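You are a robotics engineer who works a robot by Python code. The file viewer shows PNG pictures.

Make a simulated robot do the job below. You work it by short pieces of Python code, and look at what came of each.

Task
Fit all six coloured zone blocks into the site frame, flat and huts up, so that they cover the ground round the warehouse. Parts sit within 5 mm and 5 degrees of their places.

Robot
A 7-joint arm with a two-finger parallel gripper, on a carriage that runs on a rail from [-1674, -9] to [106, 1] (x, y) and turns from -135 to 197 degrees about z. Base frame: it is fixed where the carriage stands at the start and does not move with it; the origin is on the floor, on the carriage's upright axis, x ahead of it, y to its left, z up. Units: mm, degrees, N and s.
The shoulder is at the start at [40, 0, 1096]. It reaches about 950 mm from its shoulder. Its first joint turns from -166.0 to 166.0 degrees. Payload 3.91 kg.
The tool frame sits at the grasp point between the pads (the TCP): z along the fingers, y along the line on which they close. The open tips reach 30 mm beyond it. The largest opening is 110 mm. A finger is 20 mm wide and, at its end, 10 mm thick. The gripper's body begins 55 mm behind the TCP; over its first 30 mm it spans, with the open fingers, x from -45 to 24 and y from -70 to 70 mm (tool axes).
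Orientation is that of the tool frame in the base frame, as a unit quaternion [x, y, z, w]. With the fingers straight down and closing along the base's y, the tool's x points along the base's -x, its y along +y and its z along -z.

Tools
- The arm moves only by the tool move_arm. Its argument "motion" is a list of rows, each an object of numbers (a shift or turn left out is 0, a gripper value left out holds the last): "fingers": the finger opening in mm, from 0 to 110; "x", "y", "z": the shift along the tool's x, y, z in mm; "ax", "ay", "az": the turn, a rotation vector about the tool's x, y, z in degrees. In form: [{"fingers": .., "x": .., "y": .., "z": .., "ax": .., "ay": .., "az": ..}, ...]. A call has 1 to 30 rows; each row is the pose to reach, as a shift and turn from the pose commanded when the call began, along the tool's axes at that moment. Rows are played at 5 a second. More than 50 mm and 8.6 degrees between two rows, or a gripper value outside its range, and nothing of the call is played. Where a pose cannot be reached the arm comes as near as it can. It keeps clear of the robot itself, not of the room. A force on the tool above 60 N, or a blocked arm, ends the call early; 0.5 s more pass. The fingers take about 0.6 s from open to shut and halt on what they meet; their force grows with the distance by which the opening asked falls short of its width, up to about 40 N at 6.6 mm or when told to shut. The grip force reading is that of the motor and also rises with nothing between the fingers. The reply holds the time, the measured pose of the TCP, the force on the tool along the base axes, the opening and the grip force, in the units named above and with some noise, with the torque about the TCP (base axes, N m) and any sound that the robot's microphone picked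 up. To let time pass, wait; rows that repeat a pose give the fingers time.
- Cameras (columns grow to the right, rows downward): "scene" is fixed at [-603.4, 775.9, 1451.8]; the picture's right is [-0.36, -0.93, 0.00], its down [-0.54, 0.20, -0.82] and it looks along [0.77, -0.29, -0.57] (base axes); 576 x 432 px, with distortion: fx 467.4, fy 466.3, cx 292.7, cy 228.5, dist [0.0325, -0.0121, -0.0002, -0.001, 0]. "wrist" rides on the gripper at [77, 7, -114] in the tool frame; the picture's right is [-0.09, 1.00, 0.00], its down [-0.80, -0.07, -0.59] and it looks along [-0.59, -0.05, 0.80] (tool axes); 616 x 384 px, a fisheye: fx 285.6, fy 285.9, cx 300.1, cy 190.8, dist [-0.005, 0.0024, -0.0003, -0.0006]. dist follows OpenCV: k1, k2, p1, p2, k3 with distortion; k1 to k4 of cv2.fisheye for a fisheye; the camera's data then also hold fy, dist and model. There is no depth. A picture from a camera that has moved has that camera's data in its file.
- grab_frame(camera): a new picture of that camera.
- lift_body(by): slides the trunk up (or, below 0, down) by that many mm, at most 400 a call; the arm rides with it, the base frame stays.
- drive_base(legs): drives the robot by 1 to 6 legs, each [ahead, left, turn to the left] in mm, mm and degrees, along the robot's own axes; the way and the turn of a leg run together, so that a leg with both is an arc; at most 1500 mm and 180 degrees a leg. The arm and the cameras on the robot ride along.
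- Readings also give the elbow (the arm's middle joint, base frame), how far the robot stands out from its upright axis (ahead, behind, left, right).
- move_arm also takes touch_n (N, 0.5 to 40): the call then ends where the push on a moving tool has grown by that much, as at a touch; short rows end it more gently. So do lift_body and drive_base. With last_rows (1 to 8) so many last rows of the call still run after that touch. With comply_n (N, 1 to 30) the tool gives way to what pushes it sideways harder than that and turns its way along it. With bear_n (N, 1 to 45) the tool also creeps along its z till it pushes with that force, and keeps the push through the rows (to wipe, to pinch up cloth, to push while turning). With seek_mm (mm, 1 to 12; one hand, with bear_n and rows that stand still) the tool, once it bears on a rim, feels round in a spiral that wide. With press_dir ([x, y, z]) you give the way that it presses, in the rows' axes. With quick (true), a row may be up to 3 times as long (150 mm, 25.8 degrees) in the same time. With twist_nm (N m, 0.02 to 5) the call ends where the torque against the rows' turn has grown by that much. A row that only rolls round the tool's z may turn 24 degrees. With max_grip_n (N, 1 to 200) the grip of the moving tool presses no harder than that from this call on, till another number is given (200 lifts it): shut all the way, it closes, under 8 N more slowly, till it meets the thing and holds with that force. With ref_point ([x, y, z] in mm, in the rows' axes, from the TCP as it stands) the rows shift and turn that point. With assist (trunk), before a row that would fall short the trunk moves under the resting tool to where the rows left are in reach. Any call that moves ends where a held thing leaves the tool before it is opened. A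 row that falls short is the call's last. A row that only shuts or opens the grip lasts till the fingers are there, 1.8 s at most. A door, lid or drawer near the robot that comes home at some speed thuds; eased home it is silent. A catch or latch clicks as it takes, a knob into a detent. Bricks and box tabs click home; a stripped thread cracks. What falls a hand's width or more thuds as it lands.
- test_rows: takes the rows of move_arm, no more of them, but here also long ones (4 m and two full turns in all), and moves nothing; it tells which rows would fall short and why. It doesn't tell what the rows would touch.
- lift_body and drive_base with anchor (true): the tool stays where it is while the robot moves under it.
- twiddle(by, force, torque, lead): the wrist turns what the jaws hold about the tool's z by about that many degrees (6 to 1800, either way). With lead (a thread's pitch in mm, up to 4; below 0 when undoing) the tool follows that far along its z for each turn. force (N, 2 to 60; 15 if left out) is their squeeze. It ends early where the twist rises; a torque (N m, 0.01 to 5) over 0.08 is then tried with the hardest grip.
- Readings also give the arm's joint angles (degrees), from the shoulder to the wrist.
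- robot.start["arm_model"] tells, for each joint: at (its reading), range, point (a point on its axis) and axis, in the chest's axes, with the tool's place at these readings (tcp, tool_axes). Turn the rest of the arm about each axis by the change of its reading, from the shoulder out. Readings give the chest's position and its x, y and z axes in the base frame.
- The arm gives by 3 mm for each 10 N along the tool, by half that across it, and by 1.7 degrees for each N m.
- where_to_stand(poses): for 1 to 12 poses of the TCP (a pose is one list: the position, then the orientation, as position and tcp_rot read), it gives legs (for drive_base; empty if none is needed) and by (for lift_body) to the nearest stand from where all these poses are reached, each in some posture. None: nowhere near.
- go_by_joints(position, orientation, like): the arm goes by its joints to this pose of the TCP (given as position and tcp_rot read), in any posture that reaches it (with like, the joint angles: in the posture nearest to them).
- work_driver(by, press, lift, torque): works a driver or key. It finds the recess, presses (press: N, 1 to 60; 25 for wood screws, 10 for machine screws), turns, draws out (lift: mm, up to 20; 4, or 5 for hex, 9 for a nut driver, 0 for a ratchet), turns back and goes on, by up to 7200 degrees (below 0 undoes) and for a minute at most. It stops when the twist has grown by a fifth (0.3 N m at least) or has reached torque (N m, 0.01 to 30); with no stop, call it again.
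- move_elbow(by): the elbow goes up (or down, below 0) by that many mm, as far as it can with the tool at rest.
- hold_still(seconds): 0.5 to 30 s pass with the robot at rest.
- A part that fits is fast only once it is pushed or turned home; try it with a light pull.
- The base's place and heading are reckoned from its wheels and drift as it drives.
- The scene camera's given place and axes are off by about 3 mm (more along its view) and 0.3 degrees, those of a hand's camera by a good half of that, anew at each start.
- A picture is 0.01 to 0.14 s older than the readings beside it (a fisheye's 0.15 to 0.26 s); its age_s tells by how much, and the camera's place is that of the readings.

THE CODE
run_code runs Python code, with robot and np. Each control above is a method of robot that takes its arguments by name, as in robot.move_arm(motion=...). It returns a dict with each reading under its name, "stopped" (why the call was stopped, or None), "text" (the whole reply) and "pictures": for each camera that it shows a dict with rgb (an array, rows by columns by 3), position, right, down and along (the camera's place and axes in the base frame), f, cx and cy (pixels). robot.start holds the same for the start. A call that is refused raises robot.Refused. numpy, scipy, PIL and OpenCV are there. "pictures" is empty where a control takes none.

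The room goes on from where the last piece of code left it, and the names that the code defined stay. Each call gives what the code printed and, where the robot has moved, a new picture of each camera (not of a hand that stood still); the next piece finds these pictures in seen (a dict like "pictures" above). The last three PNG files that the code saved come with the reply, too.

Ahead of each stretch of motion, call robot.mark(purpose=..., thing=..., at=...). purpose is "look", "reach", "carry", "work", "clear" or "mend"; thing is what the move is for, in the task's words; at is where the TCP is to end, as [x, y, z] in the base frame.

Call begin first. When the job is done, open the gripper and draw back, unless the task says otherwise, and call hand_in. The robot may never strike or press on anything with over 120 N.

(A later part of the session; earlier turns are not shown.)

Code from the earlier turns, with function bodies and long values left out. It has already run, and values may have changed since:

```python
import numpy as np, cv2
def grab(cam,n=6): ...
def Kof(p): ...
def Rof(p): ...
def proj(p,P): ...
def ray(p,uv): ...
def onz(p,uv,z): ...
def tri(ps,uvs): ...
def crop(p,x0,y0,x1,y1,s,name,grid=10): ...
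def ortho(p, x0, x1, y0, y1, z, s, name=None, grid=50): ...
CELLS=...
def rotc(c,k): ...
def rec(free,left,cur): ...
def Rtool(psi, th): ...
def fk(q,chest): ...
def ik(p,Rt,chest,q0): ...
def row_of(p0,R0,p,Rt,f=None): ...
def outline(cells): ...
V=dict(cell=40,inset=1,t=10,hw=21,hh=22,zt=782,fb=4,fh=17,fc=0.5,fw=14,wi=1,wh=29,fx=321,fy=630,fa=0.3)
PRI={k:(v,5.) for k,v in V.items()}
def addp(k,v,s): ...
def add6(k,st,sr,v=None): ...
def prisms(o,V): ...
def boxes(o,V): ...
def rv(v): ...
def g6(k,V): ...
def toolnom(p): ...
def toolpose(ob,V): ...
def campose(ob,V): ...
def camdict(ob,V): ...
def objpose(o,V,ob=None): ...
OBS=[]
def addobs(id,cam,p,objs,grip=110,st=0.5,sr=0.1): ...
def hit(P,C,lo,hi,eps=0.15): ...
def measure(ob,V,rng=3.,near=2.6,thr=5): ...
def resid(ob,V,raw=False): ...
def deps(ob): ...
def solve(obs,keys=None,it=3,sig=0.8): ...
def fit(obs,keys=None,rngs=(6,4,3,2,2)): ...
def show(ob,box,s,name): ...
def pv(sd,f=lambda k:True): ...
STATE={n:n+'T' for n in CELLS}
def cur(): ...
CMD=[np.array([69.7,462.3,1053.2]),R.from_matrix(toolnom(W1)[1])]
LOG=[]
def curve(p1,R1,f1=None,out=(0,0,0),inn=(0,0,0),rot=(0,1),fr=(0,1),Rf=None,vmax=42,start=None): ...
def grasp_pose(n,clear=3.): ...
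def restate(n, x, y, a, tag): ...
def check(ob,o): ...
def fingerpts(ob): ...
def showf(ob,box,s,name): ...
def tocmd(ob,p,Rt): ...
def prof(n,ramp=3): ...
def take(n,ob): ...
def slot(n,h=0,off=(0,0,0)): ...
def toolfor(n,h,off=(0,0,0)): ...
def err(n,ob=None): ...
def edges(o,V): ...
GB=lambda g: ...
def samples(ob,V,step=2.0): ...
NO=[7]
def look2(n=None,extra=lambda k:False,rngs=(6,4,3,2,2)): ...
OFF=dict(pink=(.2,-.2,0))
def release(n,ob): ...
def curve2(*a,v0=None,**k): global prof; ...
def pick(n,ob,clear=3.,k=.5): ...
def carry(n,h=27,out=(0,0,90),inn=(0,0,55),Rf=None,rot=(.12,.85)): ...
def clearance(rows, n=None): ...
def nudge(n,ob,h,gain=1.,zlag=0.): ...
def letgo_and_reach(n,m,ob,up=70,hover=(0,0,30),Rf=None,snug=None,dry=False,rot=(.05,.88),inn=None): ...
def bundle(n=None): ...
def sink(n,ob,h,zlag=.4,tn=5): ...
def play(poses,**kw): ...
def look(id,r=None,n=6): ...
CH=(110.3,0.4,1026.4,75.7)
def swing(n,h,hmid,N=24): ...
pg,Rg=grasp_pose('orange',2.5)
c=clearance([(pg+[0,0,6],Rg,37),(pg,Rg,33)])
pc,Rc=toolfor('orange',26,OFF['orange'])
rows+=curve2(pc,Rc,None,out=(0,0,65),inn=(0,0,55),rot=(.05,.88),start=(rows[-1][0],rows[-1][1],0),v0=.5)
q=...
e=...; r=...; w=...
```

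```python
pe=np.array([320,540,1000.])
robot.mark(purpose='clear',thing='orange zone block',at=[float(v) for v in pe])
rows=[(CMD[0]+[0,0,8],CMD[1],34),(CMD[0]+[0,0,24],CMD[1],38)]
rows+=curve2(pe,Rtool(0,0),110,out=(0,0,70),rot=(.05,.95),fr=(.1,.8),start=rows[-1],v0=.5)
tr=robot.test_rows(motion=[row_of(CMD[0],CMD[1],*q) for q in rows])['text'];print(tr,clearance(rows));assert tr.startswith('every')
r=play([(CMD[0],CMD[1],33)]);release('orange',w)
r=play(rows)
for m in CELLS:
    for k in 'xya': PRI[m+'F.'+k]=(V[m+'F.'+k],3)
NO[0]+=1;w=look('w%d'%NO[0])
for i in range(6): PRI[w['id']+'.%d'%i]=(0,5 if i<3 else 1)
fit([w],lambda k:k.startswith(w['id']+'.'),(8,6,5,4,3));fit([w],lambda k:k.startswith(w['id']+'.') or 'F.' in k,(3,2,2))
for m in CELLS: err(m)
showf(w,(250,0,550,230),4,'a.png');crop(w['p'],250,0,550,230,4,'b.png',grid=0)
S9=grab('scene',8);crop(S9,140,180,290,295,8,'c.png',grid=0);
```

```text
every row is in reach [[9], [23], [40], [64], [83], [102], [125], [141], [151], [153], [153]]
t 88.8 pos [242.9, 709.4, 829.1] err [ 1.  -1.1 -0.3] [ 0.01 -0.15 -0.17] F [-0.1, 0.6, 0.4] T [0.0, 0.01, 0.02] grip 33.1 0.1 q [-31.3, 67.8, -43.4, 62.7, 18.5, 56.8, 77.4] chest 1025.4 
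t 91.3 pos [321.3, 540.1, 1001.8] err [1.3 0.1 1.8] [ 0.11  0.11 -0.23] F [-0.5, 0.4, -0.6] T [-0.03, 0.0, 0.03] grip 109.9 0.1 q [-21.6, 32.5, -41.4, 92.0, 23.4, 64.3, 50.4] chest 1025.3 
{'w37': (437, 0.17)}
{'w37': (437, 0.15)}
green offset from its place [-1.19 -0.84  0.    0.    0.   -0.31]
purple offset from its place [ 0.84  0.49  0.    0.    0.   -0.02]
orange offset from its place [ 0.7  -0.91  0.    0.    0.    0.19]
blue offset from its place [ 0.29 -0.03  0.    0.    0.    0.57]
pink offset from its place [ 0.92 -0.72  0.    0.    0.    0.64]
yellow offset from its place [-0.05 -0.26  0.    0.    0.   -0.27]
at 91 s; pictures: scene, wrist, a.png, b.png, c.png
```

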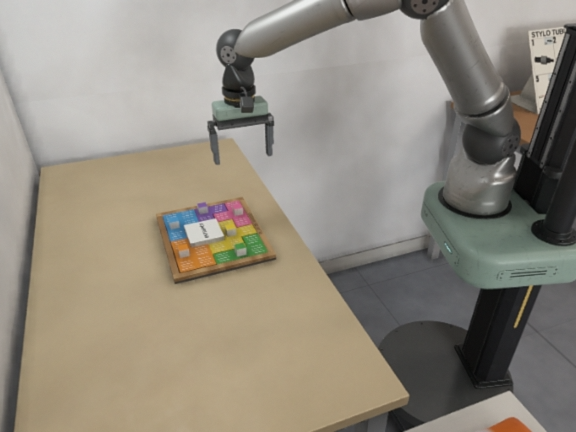

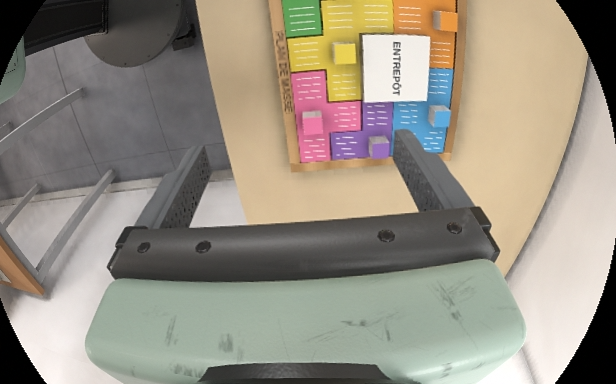

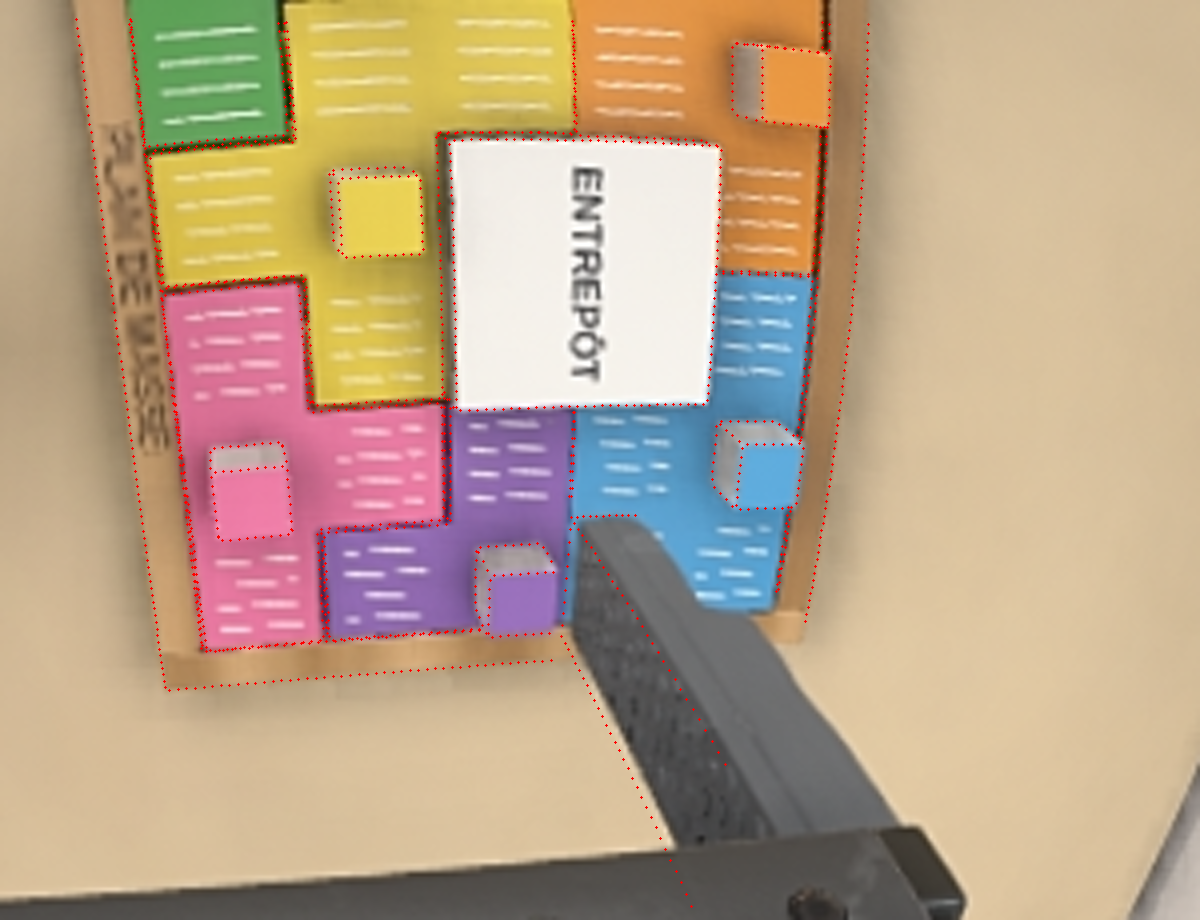

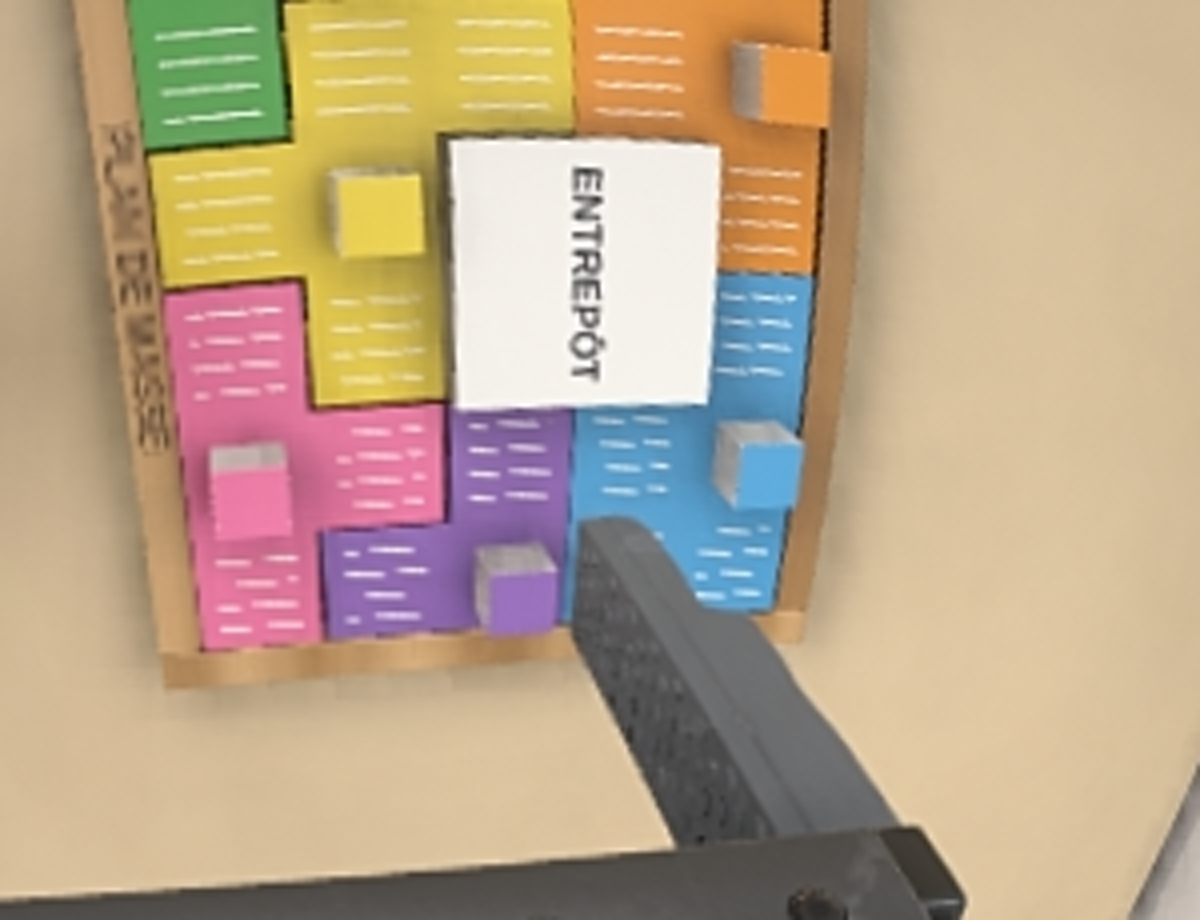

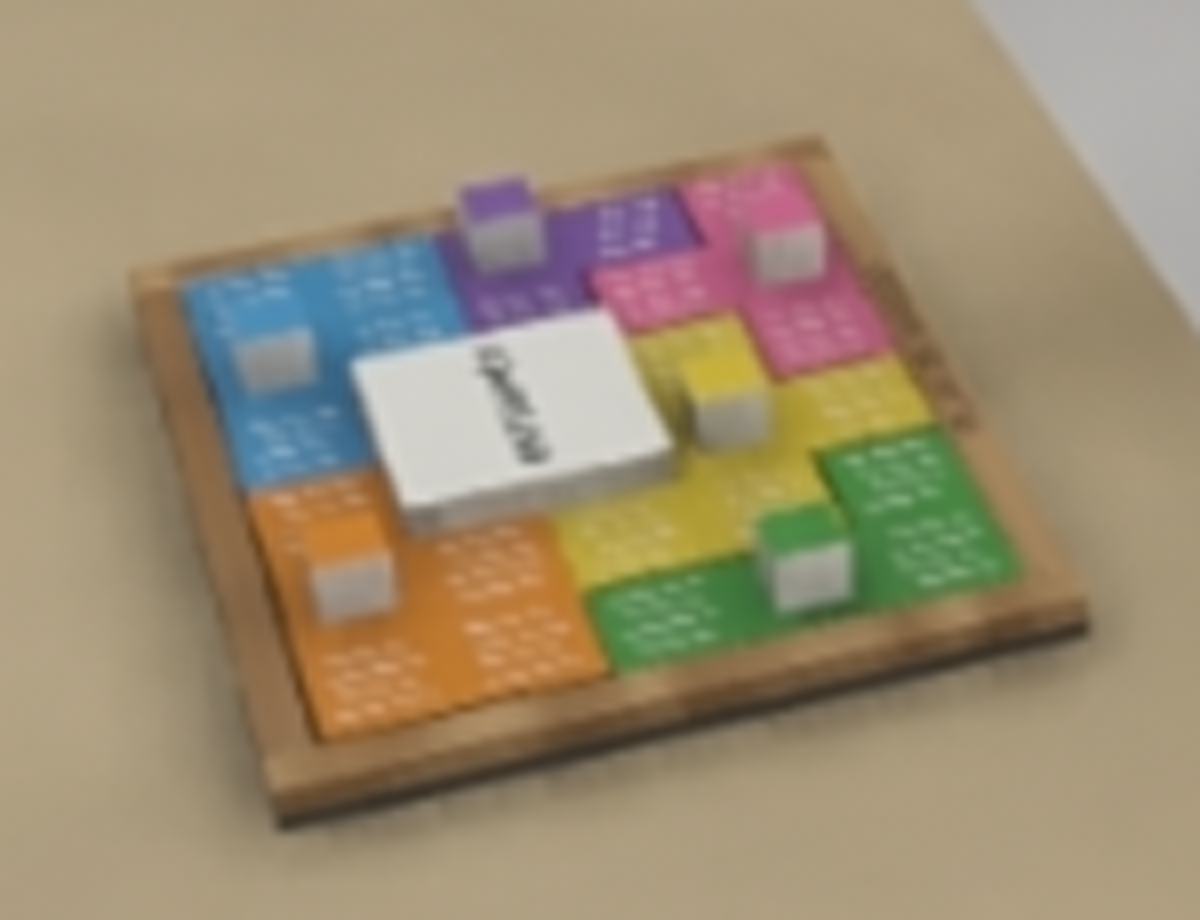

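Request:
hand_in()

```text
Handed in.
```

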